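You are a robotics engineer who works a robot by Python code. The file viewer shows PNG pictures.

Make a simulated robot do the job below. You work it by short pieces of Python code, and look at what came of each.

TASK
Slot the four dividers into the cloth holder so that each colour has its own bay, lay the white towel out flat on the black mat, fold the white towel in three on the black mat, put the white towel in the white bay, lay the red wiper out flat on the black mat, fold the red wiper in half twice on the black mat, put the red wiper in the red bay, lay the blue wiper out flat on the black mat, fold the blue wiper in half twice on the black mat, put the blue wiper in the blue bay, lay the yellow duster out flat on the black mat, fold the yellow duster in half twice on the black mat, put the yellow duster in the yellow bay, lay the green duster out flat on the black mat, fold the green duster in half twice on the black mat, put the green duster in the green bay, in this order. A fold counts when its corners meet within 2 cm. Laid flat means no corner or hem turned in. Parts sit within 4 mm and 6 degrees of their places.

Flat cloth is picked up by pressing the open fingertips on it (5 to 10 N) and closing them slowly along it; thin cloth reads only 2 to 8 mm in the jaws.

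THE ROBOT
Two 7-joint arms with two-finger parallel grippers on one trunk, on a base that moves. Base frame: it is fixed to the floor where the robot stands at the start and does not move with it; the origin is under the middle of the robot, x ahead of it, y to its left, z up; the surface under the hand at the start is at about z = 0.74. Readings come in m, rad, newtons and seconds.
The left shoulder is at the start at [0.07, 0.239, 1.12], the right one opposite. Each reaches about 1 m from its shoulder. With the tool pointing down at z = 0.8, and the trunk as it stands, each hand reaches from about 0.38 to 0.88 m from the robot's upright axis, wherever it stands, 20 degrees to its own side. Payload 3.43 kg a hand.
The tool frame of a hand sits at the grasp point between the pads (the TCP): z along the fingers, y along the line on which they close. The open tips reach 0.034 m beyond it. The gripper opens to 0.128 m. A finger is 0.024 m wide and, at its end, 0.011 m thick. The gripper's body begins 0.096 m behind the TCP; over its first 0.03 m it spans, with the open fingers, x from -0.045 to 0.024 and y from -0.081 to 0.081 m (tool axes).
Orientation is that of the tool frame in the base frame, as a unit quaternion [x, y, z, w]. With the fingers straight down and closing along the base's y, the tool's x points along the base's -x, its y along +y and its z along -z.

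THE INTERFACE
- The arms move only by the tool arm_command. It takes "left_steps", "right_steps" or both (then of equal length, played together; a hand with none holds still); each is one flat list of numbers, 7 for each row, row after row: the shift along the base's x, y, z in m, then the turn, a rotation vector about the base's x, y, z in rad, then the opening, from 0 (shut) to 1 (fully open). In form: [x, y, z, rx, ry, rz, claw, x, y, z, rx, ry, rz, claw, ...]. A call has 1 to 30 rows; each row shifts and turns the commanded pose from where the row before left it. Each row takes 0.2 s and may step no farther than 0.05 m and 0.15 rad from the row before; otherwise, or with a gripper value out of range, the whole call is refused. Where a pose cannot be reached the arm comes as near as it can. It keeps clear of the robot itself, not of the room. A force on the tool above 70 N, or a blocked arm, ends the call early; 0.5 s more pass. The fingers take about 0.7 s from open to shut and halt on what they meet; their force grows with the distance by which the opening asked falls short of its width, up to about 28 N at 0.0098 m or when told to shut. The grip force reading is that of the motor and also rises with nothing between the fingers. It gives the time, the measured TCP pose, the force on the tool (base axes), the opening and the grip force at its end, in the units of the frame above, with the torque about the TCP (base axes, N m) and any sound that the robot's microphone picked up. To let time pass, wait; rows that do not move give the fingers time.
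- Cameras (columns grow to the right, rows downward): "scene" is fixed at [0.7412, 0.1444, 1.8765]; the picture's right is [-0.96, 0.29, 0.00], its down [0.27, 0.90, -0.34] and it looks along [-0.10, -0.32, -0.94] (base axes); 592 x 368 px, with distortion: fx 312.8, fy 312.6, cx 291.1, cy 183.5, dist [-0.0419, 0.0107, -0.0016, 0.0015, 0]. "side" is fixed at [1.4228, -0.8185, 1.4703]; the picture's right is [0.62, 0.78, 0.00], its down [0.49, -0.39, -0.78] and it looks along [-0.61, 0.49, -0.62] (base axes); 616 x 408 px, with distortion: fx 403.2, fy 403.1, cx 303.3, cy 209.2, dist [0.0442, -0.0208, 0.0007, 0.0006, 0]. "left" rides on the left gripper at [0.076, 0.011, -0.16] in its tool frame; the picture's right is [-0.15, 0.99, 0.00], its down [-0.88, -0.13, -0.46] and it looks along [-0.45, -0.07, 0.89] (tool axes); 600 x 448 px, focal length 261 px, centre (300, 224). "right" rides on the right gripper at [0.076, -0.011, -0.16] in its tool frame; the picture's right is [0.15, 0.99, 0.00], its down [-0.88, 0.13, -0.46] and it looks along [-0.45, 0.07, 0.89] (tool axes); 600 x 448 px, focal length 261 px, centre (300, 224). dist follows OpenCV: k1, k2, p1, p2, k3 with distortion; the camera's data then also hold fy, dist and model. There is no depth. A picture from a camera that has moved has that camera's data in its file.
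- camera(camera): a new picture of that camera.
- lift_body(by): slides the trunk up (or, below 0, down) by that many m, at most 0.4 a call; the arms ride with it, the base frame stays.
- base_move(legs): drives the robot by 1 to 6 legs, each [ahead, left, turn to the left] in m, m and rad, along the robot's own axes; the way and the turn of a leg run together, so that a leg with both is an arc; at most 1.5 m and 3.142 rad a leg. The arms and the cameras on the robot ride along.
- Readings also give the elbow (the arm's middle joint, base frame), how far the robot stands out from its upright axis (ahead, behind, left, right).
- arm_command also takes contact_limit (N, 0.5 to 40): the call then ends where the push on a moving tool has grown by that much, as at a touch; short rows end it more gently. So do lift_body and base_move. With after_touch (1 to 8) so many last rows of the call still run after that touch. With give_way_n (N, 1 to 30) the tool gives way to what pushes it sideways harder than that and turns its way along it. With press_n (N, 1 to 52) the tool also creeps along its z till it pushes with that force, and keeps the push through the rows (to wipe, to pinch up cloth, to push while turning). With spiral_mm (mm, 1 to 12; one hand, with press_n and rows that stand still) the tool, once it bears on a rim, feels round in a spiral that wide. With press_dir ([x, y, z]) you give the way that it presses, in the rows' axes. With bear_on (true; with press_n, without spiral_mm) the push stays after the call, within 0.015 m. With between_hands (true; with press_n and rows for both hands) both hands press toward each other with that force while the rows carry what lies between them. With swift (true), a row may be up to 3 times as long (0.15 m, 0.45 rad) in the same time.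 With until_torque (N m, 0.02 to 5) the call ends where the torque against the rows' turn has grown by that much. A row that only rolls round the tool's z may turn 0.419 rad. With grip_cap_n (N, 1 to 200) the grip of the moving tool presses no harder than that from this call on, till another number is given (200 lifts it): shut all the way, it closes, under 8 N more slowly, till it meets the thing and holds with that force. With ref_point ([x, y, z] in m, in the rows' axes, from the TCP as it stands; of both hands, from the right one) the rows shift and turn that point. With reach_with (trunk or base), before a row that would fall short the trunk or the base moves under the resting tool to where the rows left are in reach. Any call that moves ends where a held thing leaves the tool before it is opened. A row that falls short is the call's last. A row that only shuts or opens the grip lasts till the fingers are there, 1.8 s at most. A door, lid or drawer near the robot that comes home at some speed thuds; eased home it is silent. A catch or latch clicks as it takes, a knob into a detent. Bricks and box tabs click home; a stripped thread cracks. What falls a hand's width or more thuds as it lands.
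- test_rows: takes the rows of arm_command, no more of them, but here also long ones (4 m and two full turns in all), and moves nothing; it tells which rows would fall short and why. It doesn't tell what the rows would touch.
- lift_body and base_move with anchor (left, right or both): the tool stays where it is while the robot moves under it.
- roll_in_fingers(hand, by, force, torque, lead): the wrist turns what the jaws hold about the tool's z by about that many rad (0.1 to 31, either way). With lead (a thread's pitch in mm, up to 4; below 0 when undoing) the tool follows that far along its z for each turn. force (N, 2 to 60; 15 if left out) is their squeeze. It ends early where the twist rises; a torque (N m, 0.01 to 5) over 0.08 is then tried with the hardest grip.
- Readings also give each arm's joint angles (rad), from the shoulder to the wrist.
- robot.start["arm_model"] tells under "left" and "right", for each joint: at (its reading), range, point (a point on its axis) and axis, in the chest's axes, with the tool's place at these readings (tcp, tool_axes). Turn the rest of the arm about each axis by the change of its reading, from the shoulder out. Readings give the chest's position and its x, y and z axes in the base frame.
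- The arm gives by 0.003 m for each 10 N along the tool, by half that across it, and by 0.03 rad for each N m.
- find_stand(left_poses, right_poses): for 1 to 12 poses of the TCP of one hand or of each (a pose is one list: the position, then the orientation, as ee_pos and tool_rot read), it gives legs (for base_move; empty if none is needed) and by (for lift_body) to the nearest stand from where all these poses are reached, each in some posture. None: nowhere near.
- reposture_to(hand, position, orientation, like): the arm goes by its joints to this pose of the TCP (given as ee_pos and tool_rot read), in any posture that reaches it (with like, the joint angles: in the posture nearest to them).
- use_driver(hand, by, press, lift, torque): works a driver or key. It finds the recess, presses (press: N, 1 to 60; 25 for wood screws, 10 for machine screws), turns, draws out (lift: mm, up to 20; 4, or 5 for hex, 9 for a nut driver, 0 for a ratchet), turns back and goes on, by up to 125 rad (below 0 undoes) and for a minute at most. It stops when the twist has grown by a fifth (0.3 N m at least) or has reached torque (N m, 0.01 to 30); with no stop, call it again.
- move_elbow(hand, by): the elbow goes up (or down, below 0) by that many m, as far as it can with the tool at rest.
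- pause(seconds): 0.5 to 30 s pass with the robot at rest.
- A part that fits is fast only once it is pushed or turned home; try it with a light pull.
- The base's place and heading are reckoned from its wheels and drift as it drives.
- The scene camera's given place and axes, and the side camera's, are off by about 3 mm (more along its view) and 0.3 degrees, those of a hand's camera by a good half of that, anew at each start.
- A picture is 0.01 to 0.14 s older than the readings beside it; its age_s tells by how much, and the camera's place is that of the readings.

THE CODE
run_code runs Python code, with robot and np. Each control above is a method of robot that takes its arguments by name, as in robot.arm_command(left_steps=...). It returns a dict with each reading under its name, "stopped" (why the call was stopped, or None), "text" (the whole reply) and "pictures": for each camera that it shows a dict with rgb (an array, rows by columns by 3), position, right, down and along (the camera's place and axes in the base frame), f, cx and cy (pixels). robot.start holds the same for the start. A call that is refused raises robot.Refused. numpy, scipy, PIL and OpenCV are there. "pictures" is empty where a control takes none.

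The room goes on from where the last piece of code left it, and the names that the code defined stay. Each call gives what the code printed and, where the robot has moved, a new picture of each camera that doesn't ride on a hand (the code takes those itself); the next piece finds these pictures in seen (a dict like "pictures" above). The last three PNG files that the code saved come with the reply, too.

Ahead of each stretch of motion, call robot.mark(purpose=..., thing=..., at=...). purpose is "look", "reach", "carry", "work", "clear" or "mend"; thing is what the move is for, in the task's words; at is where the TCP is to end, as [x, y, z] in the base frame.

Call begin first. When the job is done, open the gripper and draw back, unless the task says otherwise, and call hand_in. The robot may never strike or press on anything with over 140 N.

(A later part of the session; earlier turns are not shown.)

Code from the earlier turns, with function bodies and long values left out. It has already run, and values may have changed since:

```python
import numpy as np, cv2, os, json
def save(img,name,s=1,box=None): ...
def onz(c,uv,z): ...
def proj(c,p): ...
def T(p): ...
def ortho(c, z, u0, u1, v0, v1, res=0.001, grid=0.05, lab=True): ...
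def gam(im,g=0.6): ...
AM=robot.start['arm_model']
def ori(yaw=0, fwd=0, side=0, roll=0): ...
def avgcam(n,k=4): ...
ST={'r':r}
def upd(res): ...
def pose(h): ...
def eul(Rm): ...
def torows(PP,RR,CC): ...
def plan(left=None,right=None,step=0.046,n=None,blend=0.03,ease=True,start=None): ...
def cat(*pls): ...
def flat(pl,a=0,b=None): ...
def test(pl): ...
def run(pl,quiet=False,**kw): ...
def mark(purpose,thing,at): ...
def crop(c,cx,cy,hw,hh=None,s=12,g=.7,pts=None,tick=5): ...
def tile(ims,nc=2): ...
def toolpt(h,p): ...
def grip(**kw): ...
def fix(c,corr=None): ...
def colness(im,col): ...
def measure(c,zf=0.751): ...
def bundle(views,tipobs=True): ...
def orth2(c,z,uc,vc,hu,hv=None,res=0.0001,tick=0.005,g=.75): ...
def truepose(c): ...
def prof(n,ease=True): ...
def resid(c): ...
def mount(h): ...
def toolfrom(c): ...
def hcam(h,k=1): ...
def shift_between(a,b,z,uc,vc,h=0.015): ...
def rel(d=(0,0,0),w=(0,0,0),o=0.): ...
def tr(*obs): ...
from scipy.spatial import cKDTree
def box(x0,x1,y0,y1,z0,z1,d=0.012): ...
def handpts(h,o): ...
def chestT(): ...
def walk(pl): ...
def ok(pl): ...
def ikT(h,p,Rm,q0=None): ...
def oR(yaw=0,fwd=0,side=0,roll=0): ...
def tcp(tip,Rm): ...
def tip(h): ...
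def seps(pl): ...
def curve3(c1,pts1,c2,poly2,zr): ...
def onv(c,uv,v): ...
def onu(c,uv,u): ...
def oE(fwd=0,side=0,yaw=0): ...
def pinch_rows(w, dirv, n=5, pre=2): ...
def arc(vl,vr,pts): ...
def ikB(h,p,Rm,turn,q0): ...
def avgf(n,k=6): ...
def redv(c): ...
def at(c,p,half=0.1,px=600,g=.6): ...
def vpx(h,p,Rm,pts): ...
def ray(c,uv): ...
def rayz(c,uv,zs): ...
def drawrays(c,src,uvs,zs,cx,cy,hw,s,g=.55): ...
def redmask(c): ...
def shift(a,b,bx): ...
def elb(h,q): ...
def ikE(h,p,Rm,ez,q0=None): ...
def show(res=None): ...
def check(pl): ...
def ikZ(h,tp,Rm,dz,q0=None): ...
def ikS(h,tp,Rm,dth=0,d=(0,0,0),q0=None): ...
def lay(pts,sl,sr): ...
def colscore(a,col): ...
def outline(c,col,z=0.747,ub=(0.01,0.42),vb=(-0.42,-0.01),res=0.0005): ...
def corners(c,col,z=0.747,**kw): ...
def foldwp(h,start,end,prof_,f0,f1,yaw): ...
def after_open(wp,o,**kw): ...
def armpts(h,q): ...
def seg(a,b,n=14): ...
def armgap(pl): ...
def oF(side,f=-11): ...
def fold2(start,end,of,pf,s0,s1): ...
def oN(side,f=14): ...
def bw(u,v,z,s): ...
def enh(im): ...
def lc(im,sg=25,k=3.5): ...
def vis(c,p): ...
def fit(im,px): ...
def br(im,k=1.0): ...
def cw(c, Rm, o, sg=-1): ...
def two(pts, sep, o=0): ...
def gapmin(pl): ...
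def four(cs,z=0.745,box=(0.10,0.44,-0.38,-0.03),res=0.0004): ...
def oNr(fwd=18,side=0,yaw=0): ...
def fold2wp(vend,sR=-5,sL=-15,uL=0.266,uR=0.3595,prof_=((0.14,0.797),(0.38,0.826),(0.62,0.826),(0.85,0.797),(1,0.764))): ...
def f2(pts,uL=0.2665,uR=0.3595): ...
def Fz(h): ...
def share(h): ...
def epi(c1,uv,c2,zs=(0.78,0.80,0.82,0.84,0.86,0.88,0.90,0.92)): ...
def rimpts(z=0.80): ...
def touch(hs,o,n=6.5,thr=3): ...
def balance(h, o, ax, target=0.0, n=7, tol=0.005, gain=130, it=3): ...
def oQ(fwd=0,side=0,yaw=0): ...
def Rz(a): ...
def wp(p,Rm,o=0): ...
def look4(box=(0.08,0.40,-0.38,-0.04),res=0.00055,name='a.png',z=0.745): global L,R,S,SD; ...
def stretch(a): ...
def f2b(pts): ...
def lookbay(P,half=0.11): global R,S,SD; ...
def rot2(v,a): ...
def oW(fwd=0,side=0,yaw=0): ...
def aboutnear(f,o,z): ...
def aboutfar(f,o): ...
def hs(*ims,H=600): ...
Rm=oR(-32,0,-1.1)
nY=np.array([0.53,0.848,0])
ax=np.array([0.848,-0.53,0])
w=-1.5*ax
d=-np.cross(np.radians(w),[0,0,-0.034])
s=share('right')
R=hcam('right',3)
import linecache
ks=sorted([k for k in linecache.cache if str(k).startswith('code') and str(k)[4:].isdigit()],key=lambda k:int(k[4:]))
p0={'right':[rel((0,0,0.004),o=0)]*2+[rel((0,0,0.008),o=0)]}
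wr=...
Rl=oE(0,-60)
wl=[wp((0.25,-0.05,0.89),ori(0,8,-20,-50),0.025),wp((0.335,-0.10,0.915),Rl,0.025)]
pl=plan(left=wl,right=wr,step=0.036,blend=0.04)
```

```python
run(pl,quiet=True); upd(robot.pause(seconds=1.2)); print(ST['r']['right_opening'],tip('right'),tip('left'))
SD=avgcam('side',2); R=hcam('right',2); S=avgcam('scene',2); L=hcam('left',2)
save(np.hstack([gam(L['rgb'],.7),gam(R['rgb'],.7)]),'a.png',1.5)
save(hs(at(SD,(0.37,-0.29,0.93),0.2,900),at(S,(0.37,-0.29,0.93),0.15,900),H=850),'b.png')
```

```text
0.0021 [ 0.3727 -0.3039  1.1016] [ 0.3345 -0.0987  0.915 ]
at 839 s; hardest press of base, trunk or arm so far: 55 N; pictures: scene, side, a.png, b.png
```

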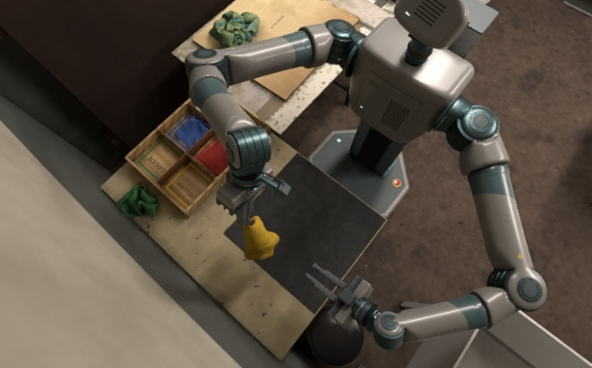

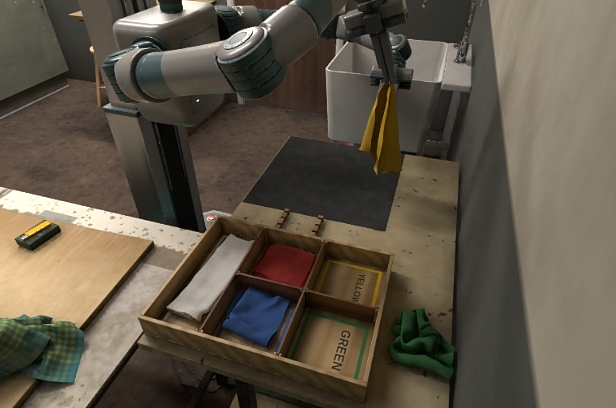

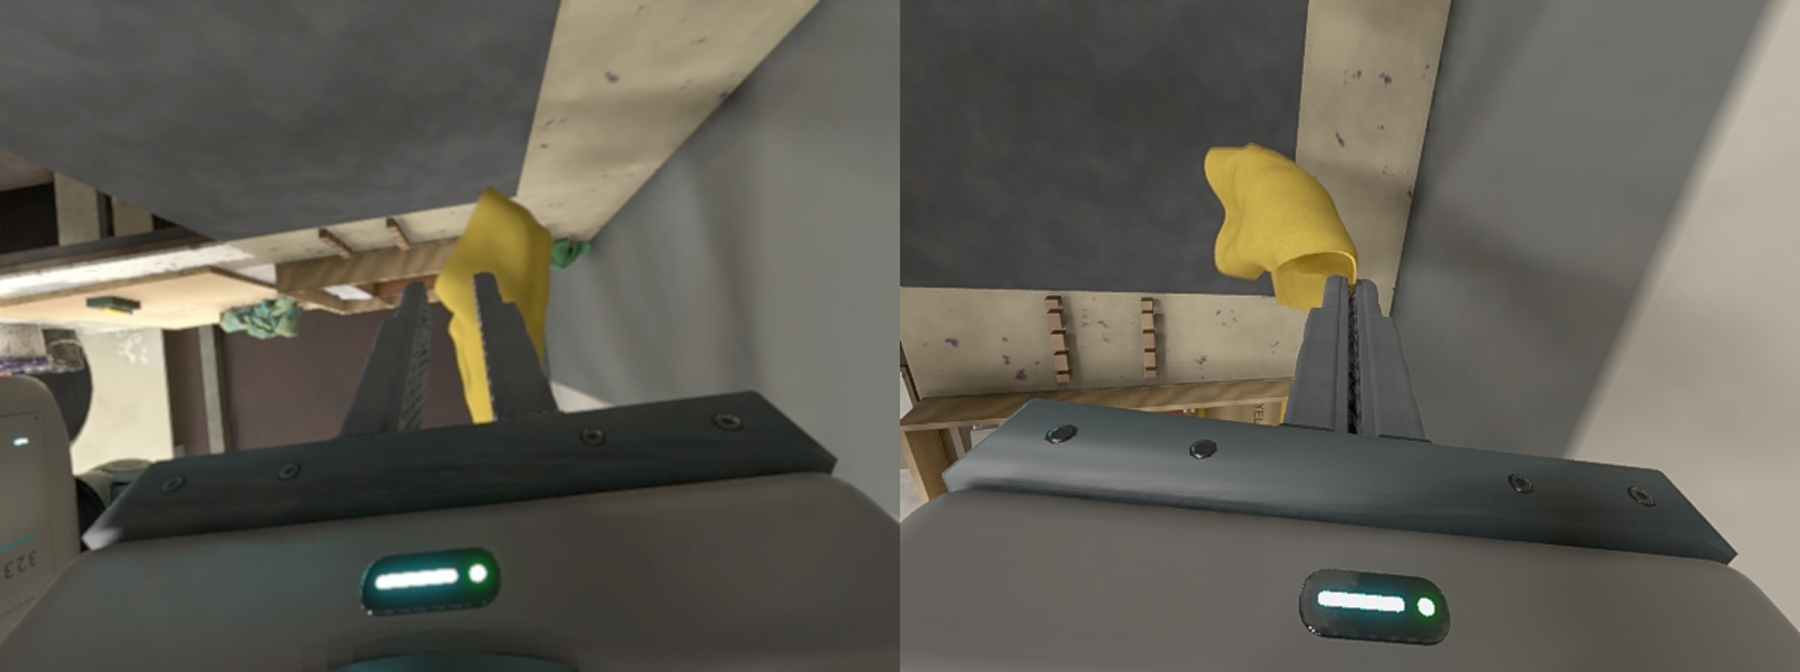

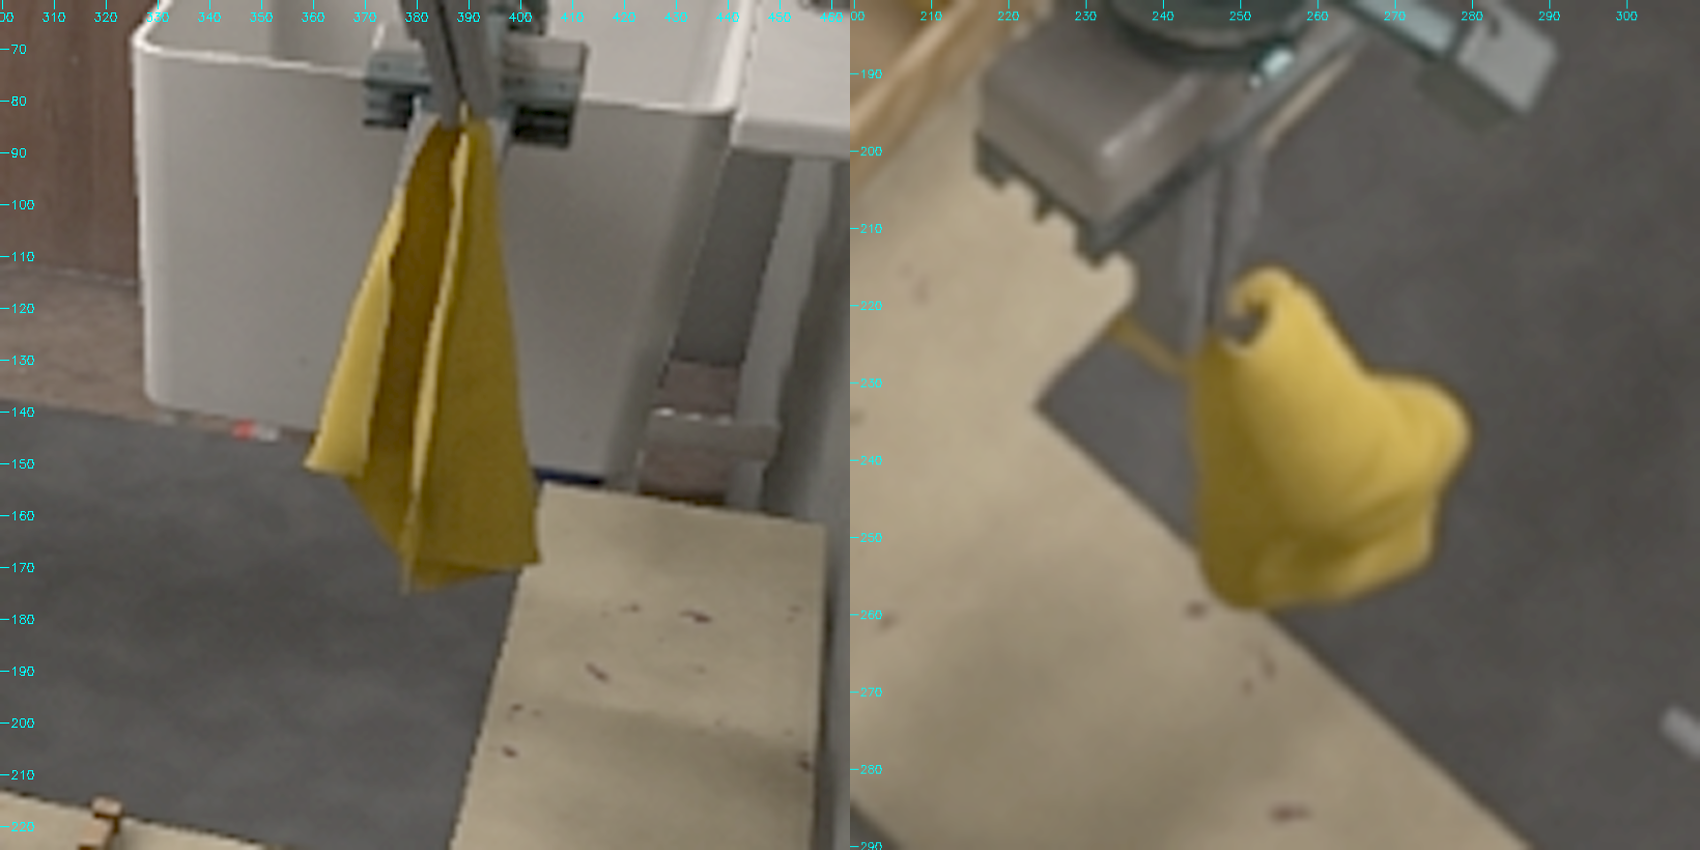

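```python
upd(robot.pause(seconds=0.6))
SD=avgcam('side',6); R=hcam('right',4); S=avgcam('scene',6); L=hcam('left',4)
save(hs(crop(R,260,155,70,s=6,g=.6,tick=10),crop(L,330,200,60,85,s=6,g=.6,tick=10),H=900),'a.png')
save(hs(lc(crop(SD,382,128,32,55,s=8,g=.6,tick=10),60,1.5),lc(crop(S,256,236,30,30,s=14,g=.6),60,1.5),H=880),'b.png')
```

```text
at 843 s; hardest press of base, trunk or arm so far: 55 N; pictures: scene, side, a.png, b.png
```

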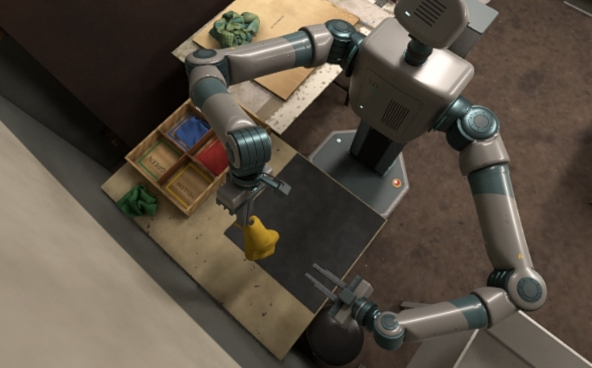

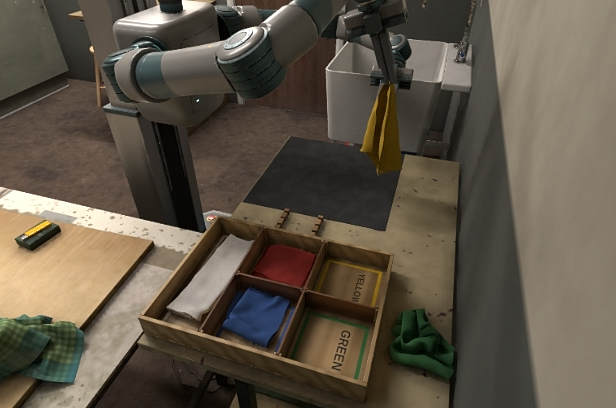

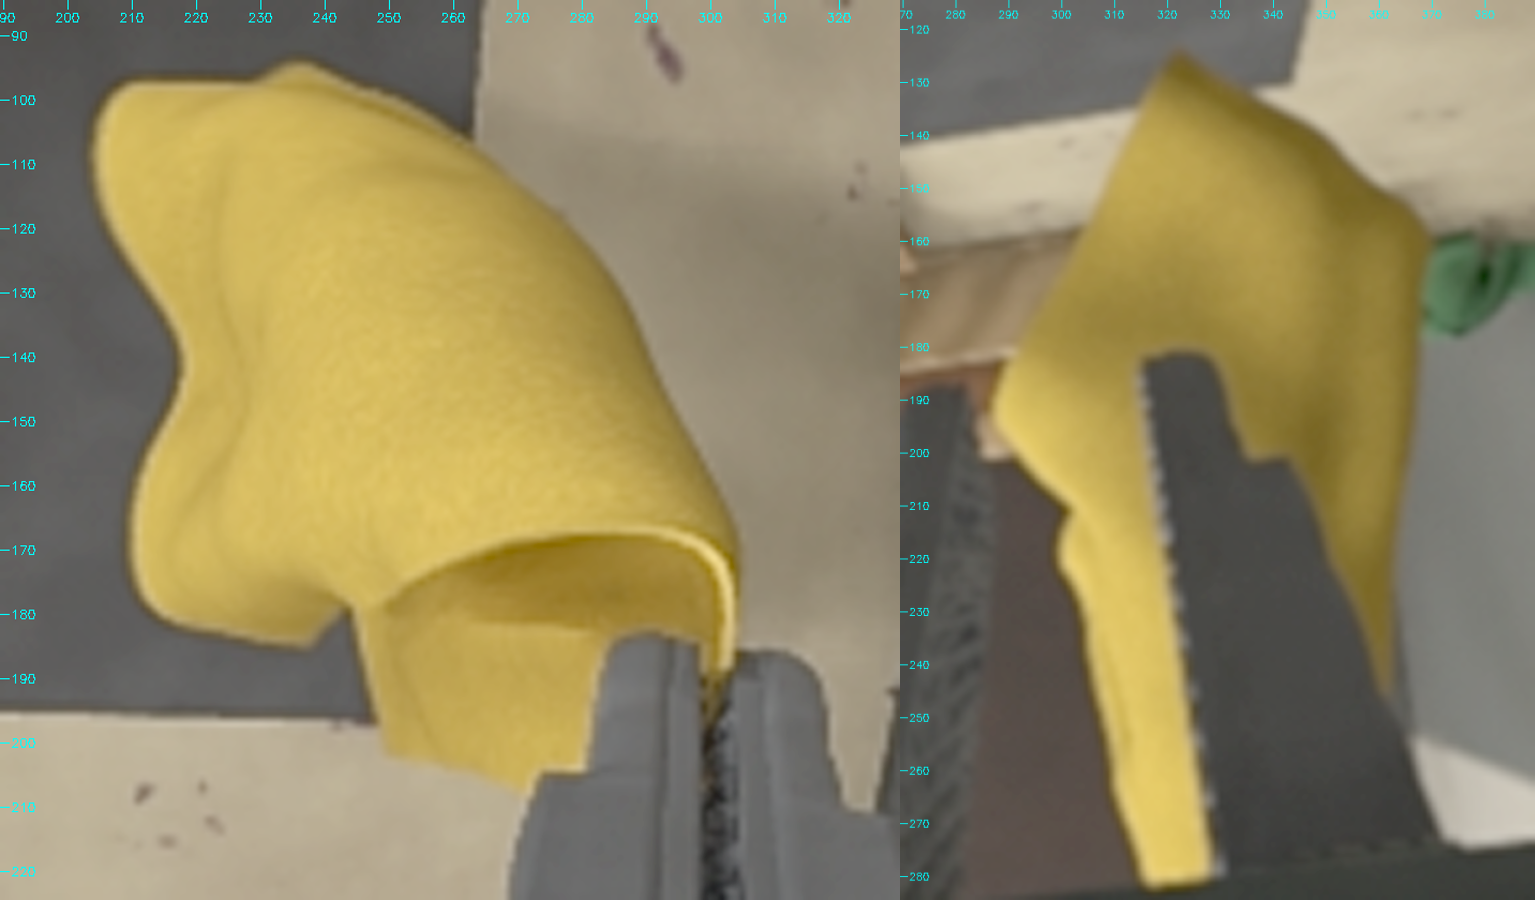

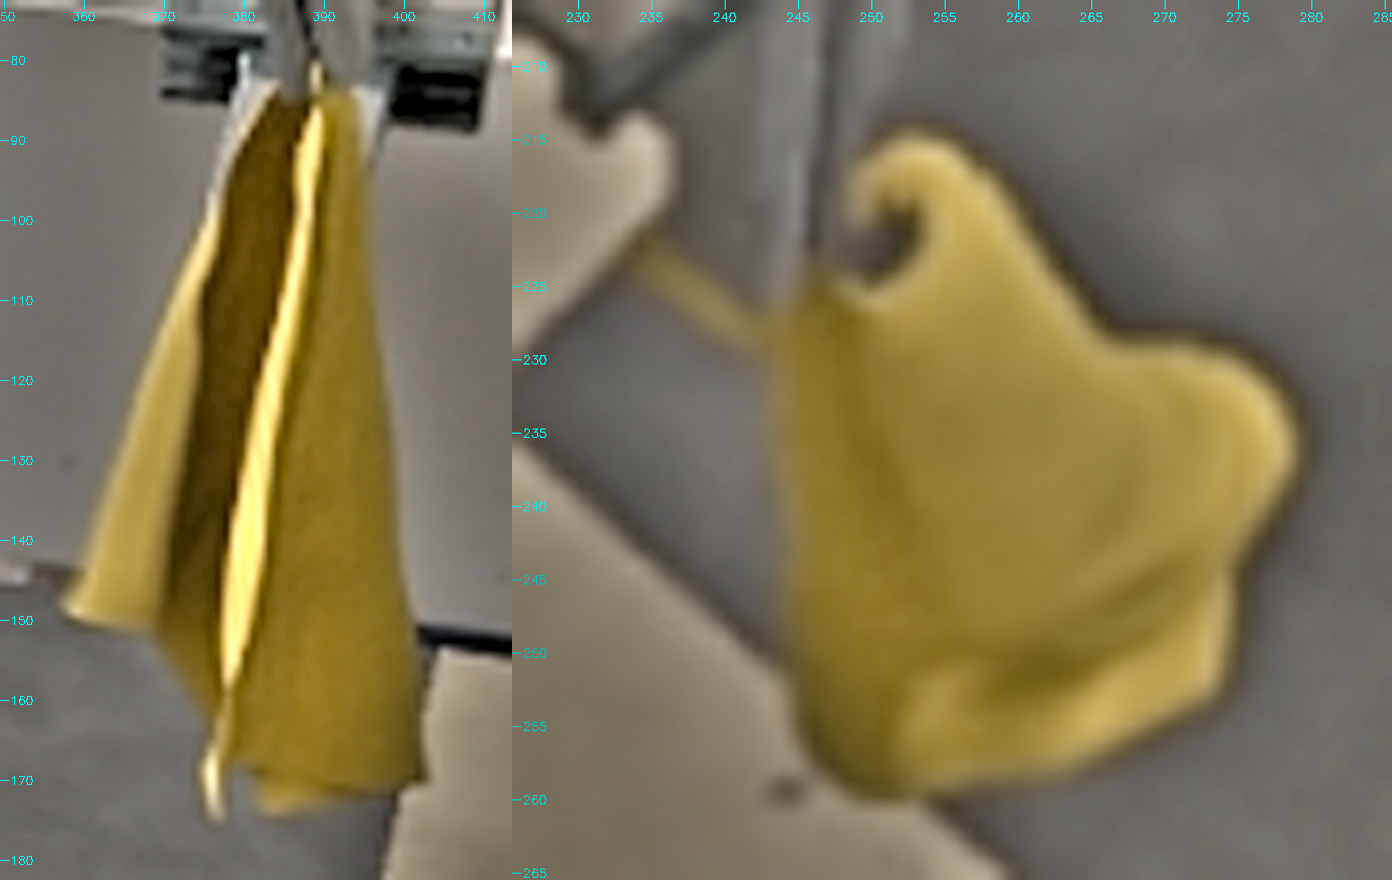

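```python
print('C1',tr((SD,(369.5,151)),(R,(238,185)),(S,(248.7,220))))
print('C2',tr((SD,(376,175)),(R,(249,202)),(S,(233.5,221.5))))
print('bottom',tr((SD,(383,174)),(R,(236,95)),(L,(322,125)),(S,(274,252))))
print('c1 lobe',tr((SD,(358,148)),(R,(211,175)),(S,(254,215))))
print('far lobe',tr((SD,(403,170)),(S,(249,259.5))))
print(epi(R,(270,208),SD,zs=(0.86,0.88,0.90,0.92,0.94,0.96,0.98)))
print(epi(R,(250,178),SD,zs=(0.98,1.0,1.02,1.04,1.06)))
print(epi(R,(280,167),SD,zs=(1.04,1.06,1.08,1.1)))
```

```text
C1 (array([ 0.3479, -0.3428,  0.9322]), [1.54, 4.7, 1.23])
C2 (array([ 0.3772, -0.3853,  0.8891]), [1.35, 1.91, 0.23])
bottom (array([ 0.3678, -0.2324,  0.7992]), [3.43, 2.67, 2.28, 2.07])
c1 lobe (array([ 0.318 , -0.3366,  0.9301]), [2.24, 1.72, 1.87])
far lobe (array([ 0.4344, -0.2724,  0.8465]), [0.07, 0.06])
[([0.425, -0.407, 0.86], [393.4, 192.1]), ([0.419, -0.399, 0.88], [392.5, 183.6]), ([0.413, -0.391, 0.9], [391.6, 175.0]), ([0.407, -0.384, 0.92], [390.6, 166.4]), ([0.401, -0.376, 0.94], [389.7, 157.7]), ([0.395, -0.368, 0.96], [388.8, 148.8]), ([0.388, -0.36, 0.98], [387.9, 139.9])]
[([0.359, -0.322, 0.98], [378.9, 131.3]), ([0.355, -0.317, 1.0], [378.5, 123.1]), ([0.351, -0.312, 1.02], [378.1, 114.7]), ([0.346, -0.307, 1.04], [377.8, 106.2]), ([0.342, -0.301, 1.06], [377.4, 97.6])]
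[([0.375, -0.294, 1.04], [390.1, 105.6]), ([0.369, -0.29, 1.06], [388.8, 97.1]), ([0.362, -0.285, 1.08], [387.5, 88.3]), ([0.355, -0.281, 1.1], [386.1, 79.5])]
at 843 s; hardest press of base, trunk or arm so far: 55 N; pictures: none, as the robot has not moved
```

```python
wr=[wp((0.370,-0.306,1.10),ori(0,15,12,-148)),wp((0.366,-0.306,1.10),ori(0,9,19,-205)),wp((0.362,-0.305,1.10),ori(0,3,24,-260))]
pl=plan(right=wr,blend=0.002); pp=cat(pl,{'left':[rel(o=0.025)]}); print(len(pl['right']),armgap(pp).min(),gapmin(pp)); good=ok(pl); print(AM['right']['range'])
```

```text
24 0.443 0.2532964137934863
hands apart (0.253, 3) max u {'left': 0.418, 'right': 0.445} body z {'left': 0.92, 'right': 1.19} finger z {'left': 0.905, 'right': 1.093}
 | right elbow z>=1.19 margin (0.25, 6) q [ 1.76  0.46 -1.21  1.36 -1.28  1.66  2.38]
rows 24 | every row is in reach
[[-1.15192, 2.96706], [-0.40143, 2.56563], [-2.56563, 2.56563], [0.03491, 2.51327], [-2.86234, 2.86234], [-2.00713, 2.00713], [-3.00197, 3.00197]]
at 843 s; hardest press of base, trunk or arm so far: 55 N; pictures: scene, side
```

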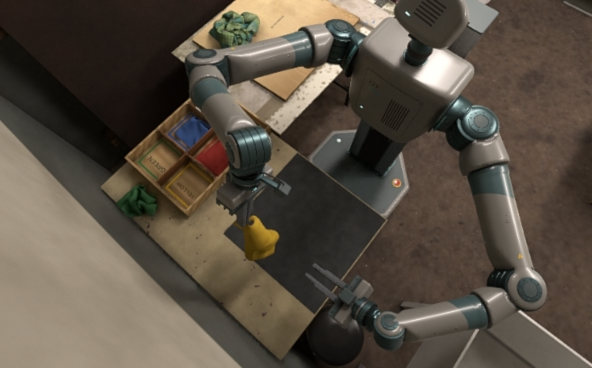

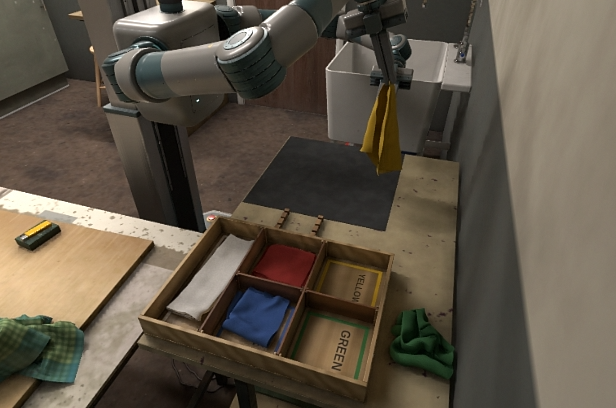

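```python
mark('work','yellow duster',wr[-1][0])
run(pl,quiet=True); upd(robot.pause(seconds=1.5)); print(ST['r']['right_opening'],tip('right'))
SD=avgcam('side',3); R=hcam('right',2); S=avgcam('scene',3); L=hcam('left',2)
save(hs(crop(R,300,190,90,s=5,g=.6,tick=10),crop(L,320,205,75,90,s=5,g=.6,tick=10),H=900),'a.png')
save(hs(lc(crop(SD,382,128,36,55,s=8,g=.6,tick=10),60,1.5),lc(crop(S,262,238,34,34,s=13,g=.6),60,1.5),H=880),'b.png')
```

```text
0.0021 [ 0.3606 -0.3048  1.1007]
at 851 s; hardest press of base, trunk or arm so far: 55 N; pictures: scene, side, a.png, b.png
```

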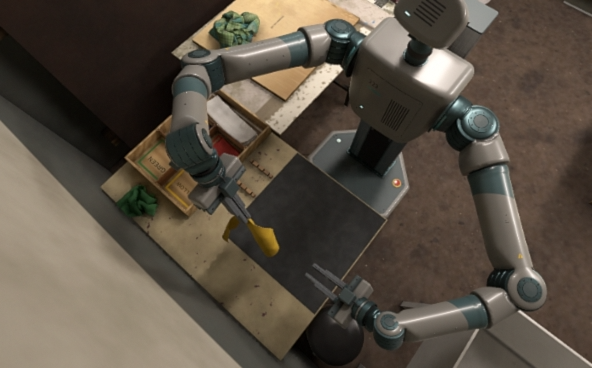

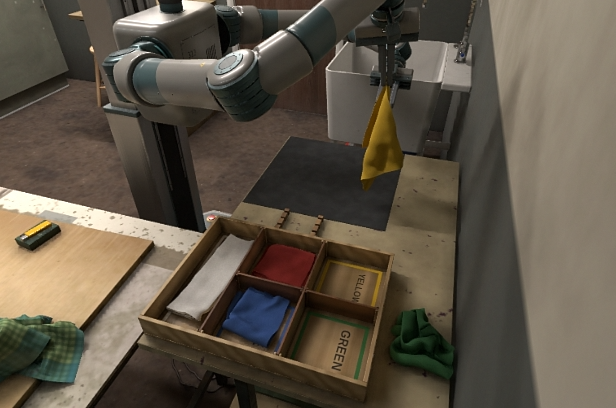

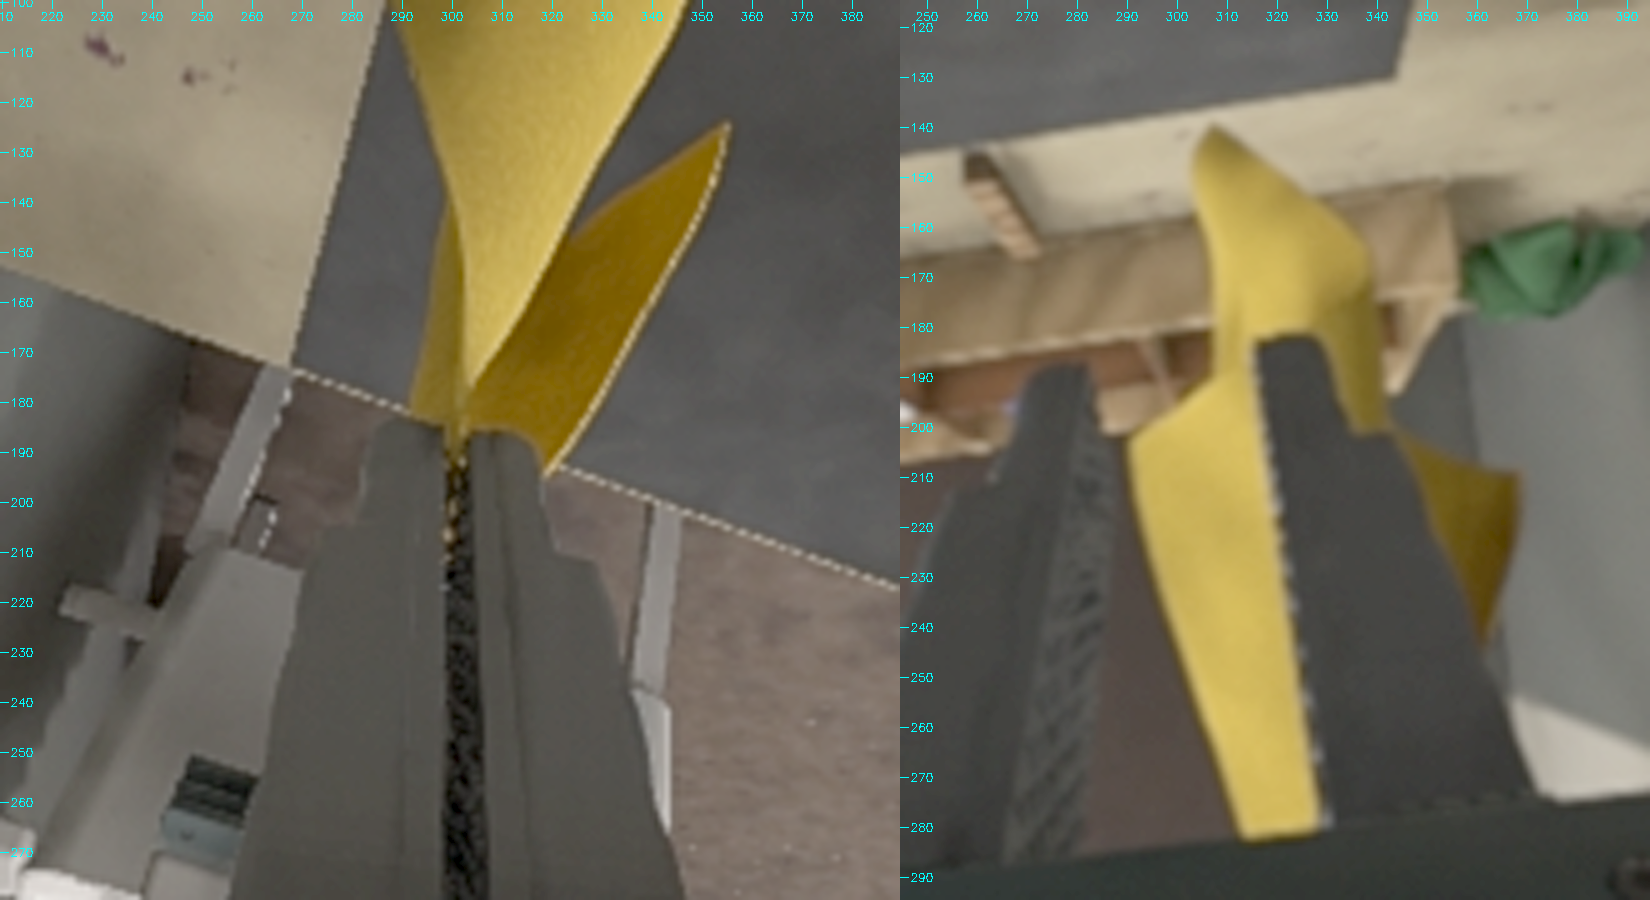

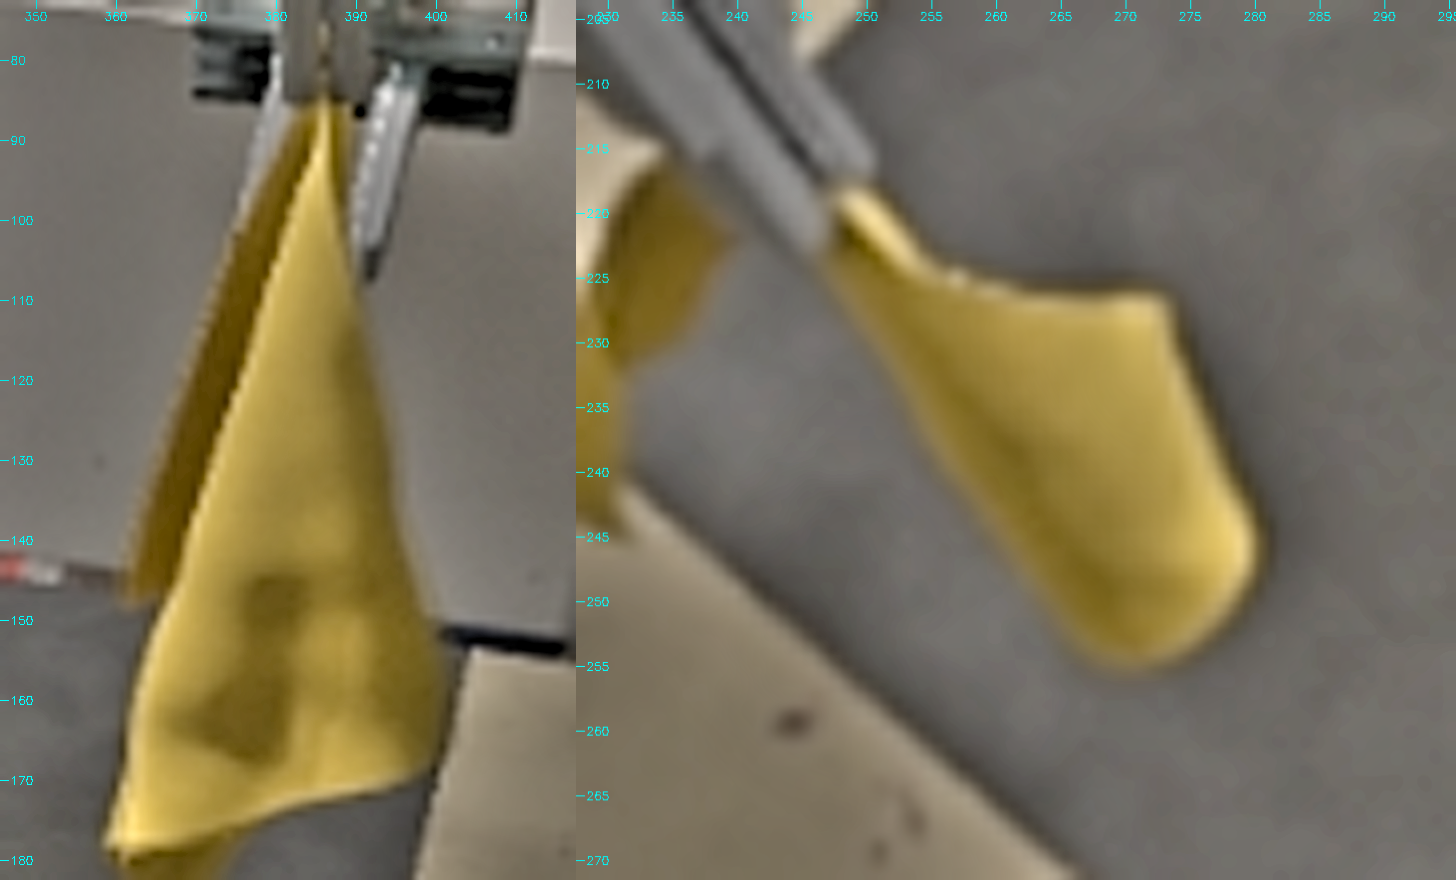

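```python
import time
time.sleep(1.0)
SD=avgcam('side',3); R=hcam('right',2); S=avgcam('scene',3); L=hcam('left',2)
save(hs(crop(R,320,130,70,s=6,g=.6,tick=10),crop(L,320,205,60,70,s=6,g=.6,tick=10),H=840),'a.png')
save(hs(lc(crop(SD,382,138,36,55,s=8,g=.6,tick=10),60,1.5),lc(crop(S,255,235,34,34,s=13,g=.6),60,1.5),H=880),'b.png')
print('C2',tr((SD,(361,148)),(R,(355,124)),(S,(273,227)),(L,(291,202))))
```

```text
C2 (array([ 0.3098, -0.2739,  0.8938]), [0.72, 1.0, 0.23, 1.64])
at 852 s; hardest press of base, trunk or arm so far: 55 N; pictures: a.png, b.png
```

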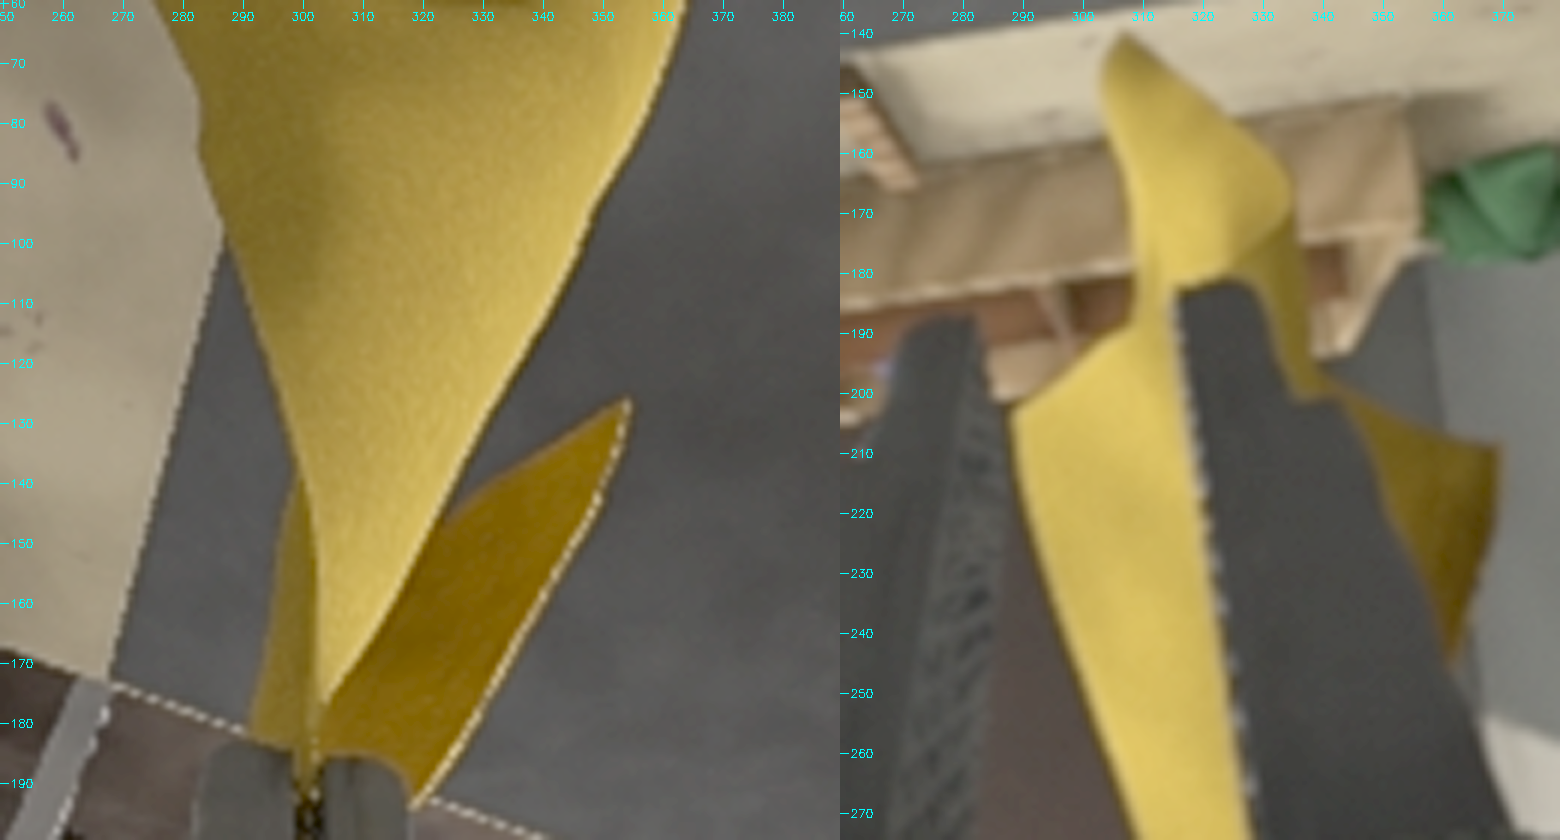

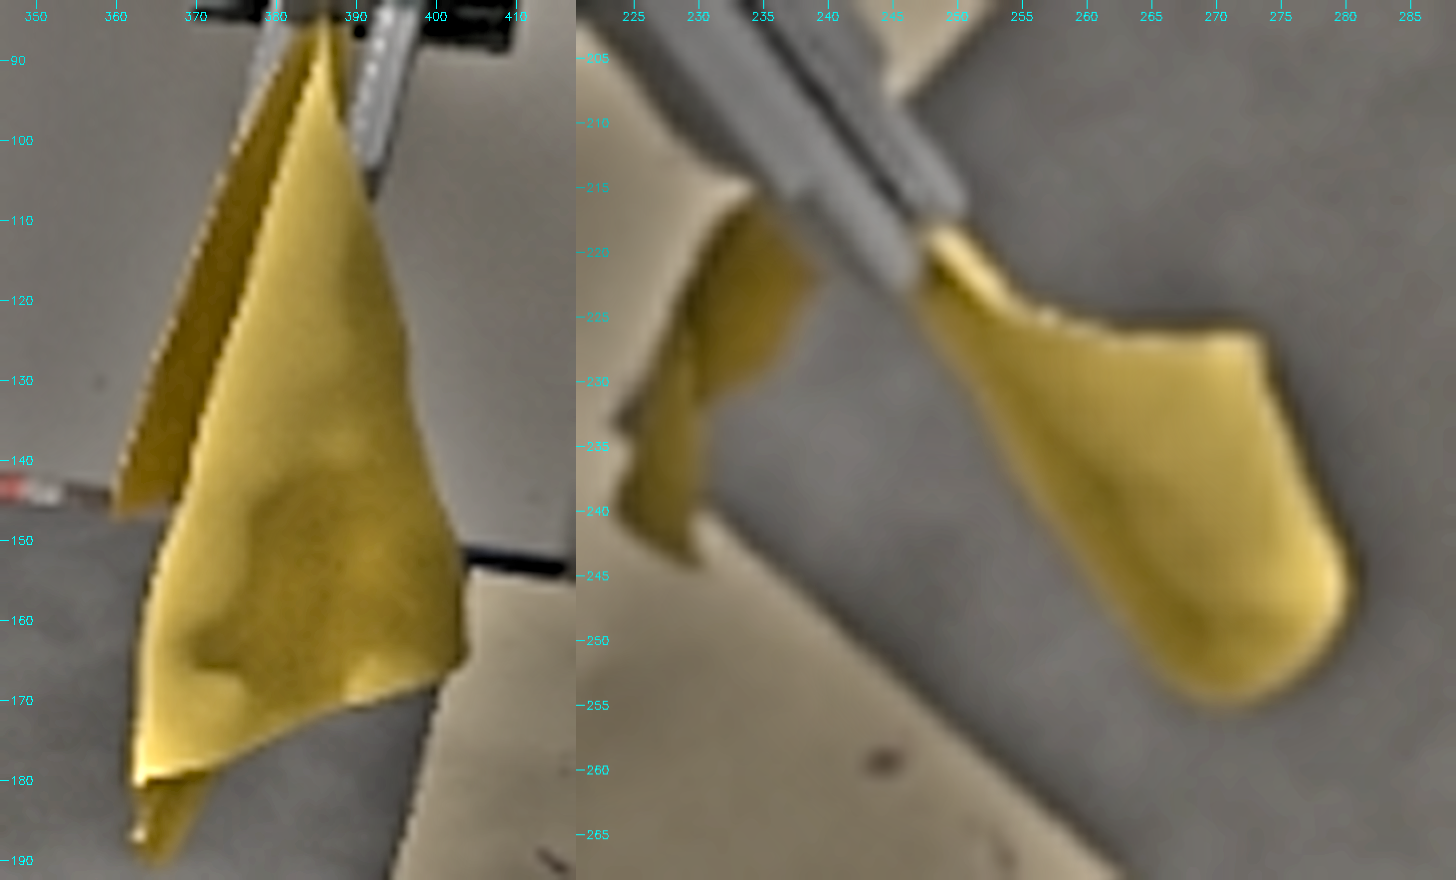

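```python
def curve3(c1,pts,c2,poly,zs=np.arange(0.78,1.1,0.0005)):
    poly=np.array(poly,float); D=np.concatenate([np.linspace(a,b,60) for a,b in zip(poly[:-1],poly[1:])]); kd=cKDTree(D); out=[]
    f1,f2=fix(c1),fix(c2)
    for uv in pts:
        P=np.array([onz(f1,uv,z) for z in zs]); d=kd.query(proj(f2,P))[0]; i=d.argmin(); out.append(np.r_[T(P[i]),d[i]])
    return np.round(out,4)
print('C2',tr((SD,(359.5,147.3)),(R,(354.5,126)),(S,(273,226.3)),(L,(288,203))))
print('bottom hem');print(curve3(R,[(354.5,126),(345,132),(335,138.5),(324,146)],L,[(284,206),(288,203),(298,196),(308,189),(316,183)]))
print(curve3(S,[(273,226.3),(274.8,232),(277,238),(279.5,243)],L,[(284,206),(288,203),(298,196),(308,189),(316,183)]))
print('side hem');print(curve3(R,[(353.5,133),(350,142),(344,152),(336,166),(328,180),(320,191)],L,[(288,203),(289.5,218),(294,234),(300,251),(309,274),(313,283)]))
print(curve3(S,[(270,226.3),(266,226.3),(261,226),(256,224.5)],SD,[(359.5,147.3),(363,135),(368,122),(375,103),(383,87)]))
```

```text
C2 (array([ 0.3071, -0.2735,  0.8952]), [0.88, 1.22, 0.78, 1.67])
bottom hem
[[ 0.3076 -0.271   0.893   0.1403]
 [ 0.3158 -0.2565  0.8915  0.0531]
 [ 0.3247 -0.2401  0.89    0.0162]
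 [ 0.3351 -0.2203  0.8885  0.0833]]
[[ 0.3076 -0.2764  0.892   0.1531]
 [ 0.3175 -0.2603  0.89    0.1555]
 [ 0.3273 -0.2427  0.888   0.1183]
 [ 0.3342 -0.2263  0.888   0.1574]]
side hem
[[ 0.307  -0.2681  0.907   0.0673]
 [ 0.308  -0.2609  0.92    0.0538]
 [ 0.3106 -0.2483  0.9285  0.0409]
 [ 0.3153 -0.236   0.9485  0.0287]
 [ 0.3255 -0.2459  0.9955  0.2502]
 [ 0.328  -0.2245  0.9955  0.0215]]
[[ 0.3267 -0.263   1.0015  0.0526]
 [ 0.3391 -0.2627  1.047   0.0348]
 [ 0.35   -0.2676  1.075   0.543 ]
 [ 0.3558 -0.2793  1.079   2.3413]]
at 852 s; hardest press of base, trunk or arm so far: 55 N; pictures: none, as the robot has not moved
```

```python
Rq=pose('right')[1]
for dy,pos in ((-25,(0.39,-0.30,1.10)),(-32,(0.39,-0.31,1.10)),(-38,(0.39,-0.33,1.10))):
    Rn=Rz(dy)@Rq; c2=np.r_[np.array(pos[:2])+rot2((-0.0535,0.031),dy),0.894]; yw=62+dy-4
    Rl=ori(yw,62,0,0); zd=Rl[:,2]; pre=c2+(0,0,0.014)-0.05*zd
    wr=[wp(pos,Rn)]
    wl=[wp((0.305,-0.15,0.925),ori(-55,58,0,0),0.025),wp((0.295,-0.225,0.93),ori(-10,60,0,0),0.025),wp(pre,Rl,0.025)]
    pl=plan(left=wl,right=wr,blend=0.02); print(dy,c2,pre,len(pl['left']),armgap(pl).min(),gapmin(pl)); ok(pl)
print(np.round(oE(0,-60),2),np.round(ori(-90,60,0,0),2))
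```

```text
-25 [ 0.3546 -0.2493  0.894 ] [ 0.3176 -0.2733  0.9315] 18 0.263 0.13661731021784865
hands apart (0.137, 18) max u {'left': 0.418, 'right': 0.449} body z {'left': 0.92, 'right': 1.196} finger z {'left': 0.905, 'right': 1.093}
 | left elbow z>=1.05 margin (0.02, 6) q [ 1.81 -0.17 -1.94  1.75  1.06 -1.99  2.43] | right elbow z>=1.19 margin (0.16, 7) q [ 1.8   0.47 -1.28  1.43 -1.41  1.56  2.84]
rows 18 | every row is in reach
-32 [ 0.3611 -0.2554  0.894 ] [ 0.3214 -0.2747  0.9315] 17 0.276 0.13661731021784865
hands apart (0.137, 17) max u {'left': 0.418, 'right': 0.446} body z {'left': 0.92, 'right': 1.196} finger z {'left': 0.905, 'right': 1.093}
 | left elbow z>=1.05 margin (0.02, 6) q [ 1.77 -0.11 -1.89  1.84  0.93 -1.99  2.34] | right elbow z>=1.19 margin (0.02, 7) q [ 1.81  0.49 -1.3   1.47 -1.45  1.55  2.98]
rows 17 | every row is in reach
-38 [ 0.3669 -0.2726  0.894 ] [ 0.3254 -0.2877  0.9315] 16 0.288 0.13661731021784884
hands apart (0.137, 16) max u {'left': 0.418, 'right': 0.442} body z {'left': 0.92, 'right': 1.196} finger z {'left': 0.905, 'right': 1.093}
 | left elbow z>=1.05 margin (0.02, 6) q [ 1.72 -0.07 -1.84  1.88  0.81 -1.99  2.23] | right elbow z>=1.19 margin (0.02, 7) q [ 2.16  0.52 -1.87  1.51 -1.13  1.2   2.98]
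rows 16 | every row is in reach
[[-0.    1.    0.  ]
 [ 0.5   0.   -0.87]
 [-0.87 -0.   -0.5 ]] [[-0.    1.    0.  ]
 [ 0.5   0.   -0.87]
 [-0.87  0.   -0.5 ]]
at 852 s; hardest press of base, trunk or arm so far: 55 N; pictures: scene, side
```

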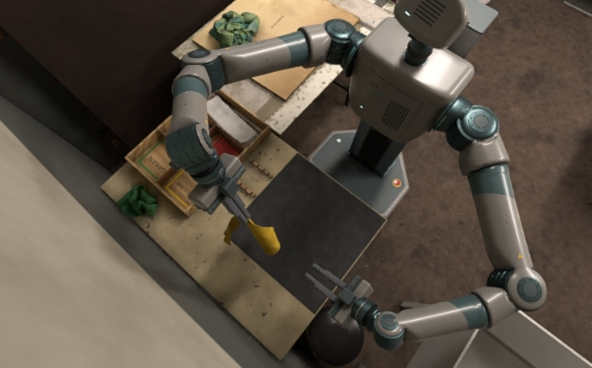

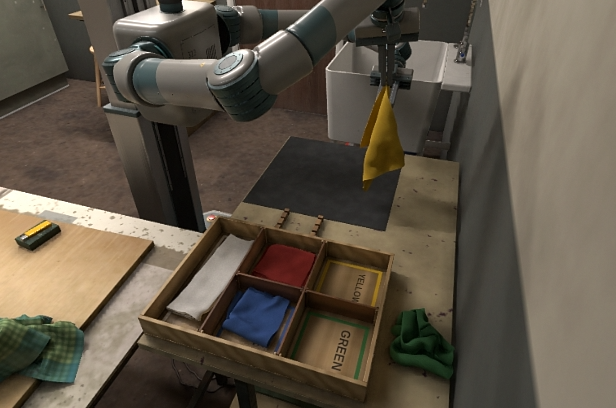

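```python
for dy,pos in ((-50,(0.39,-0.33,1.10)),(-62,(0.39,-0.34,1.10)),(-75,(0.39,-0.36,1.10))):
    Rn=Rz(dy)@Rq; c2=np.r_[np.array(pos[:2])+rot2((-0.0535,0.031),dy),0.894]; yw=62+dy-4
    Rl=ori(yw,65,0,0); zd=Rl[:,2]; pre=c2+(0,0,0.014)-0.05*zd
    wr=[wp(pos,Rn)]
    wl=[wp((0.315,-0.17,0.925),ori(-50,60,0,0),0.025),wp(pre,Rl,0.025)]
    pl=plan(left=wl,right=wr,blend=0.02); print(dy,c2,pre,len(pl['left']),armgap(pl).min(),gapmin(pl)); ok(pl)
print(ST['r']['right_joint angles'],ST['r']['left_joint angles'])
```

```text
-50 [ 0.3794 -0.2691  0.894 ] [ 0.3345 -0.2754  0.9291] 15 0.299 0.1456151312100921
hands apart (0.146, 15) max u {'left': 0.418, 'right': 0.441} body z {'left': 0.916, 'right': 1.196} finger z {'left': 0.905, 'right': 1.093}
 | left elbow z>=1.02 margin (0.02, 6) q [ 1.55  0.09 -1.74  2.04  0.46 -1.99  1.95] | right elbow z>=1.19 margin (0.02, 7) q [ 2.49  0.31 -2.44  1.56 -0.72  0.85  2.98]
rows 15 | every row is in reach
-62 [ 0.3923 -0.2782  0.894 ] [ 0.347  -0.275   0.9291] 13 0.31 0.14561513121009215
hands apart (0.146, 13) max u {'left': 0.418, 'right': 0.441} body z {'left': 0.916, 'right': 1.196} finger z {'left': 0.905, 'right': 1.093}
 | left elbow z>=1.02 margin (0.17, 6) q [ 1.36  0.23 -1.54  2.13  0.24 -1.84  1.59] | right elbow z>=1.19 margin (0.02, 3) q [ 2.52  0.25 -2.55  1.5  -0.56  0.86  2.98]
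rows 13 | right hand would fall short: row 12 (row 12: joint 3, 7 at its end (1 is at the shoulder); short by 0.001 m and 0.07 rad; another posture of the arm reaches the last pose; with reach_with the robot looks for a place from which the rows are in reach)
-75 [ 0.4061 -0.3003  0.894 ] [ 0.3628 -0.2871  0.9291] 12 0.327 0.14561513121009204
hands apart (0.146, 12) max u {'left': 0.418, 'right': 0.441} body z {'left': 0.916, 'right': 1.196} finger z {'left': 0.905, 'right': 1.093}
 | left elbow z>=1.02 margin (0.25, 4) q [ 1.37  0.35 -1.53  2.14  0.26 -1.53  1.46] | right elbow z>=1.19 margin (0.02, 3) q [ 2.48  0.26 -2.55  1.37 -0.52  0.98  2.98]
rows 12 | right hand would fall short: row 9, 10, 11 (row 9: joint 3, 7 at its end (1 is at the shoulder); short by 0.002 m and 0.07 rad; another posture of the arm reaches the last pose; with reach_with the robot looks for a place from which the rows are in reach)
[1.766, 0.469, -1.211, 1.381, -1.279, 1.655, 2.396] [1.428, 0.906, -1.491, 1.585, 2.431, -0.974, -1.218]
at 852 s; hardest press of base, trunk or arm so far: 55 N; pictures: scene, side
```

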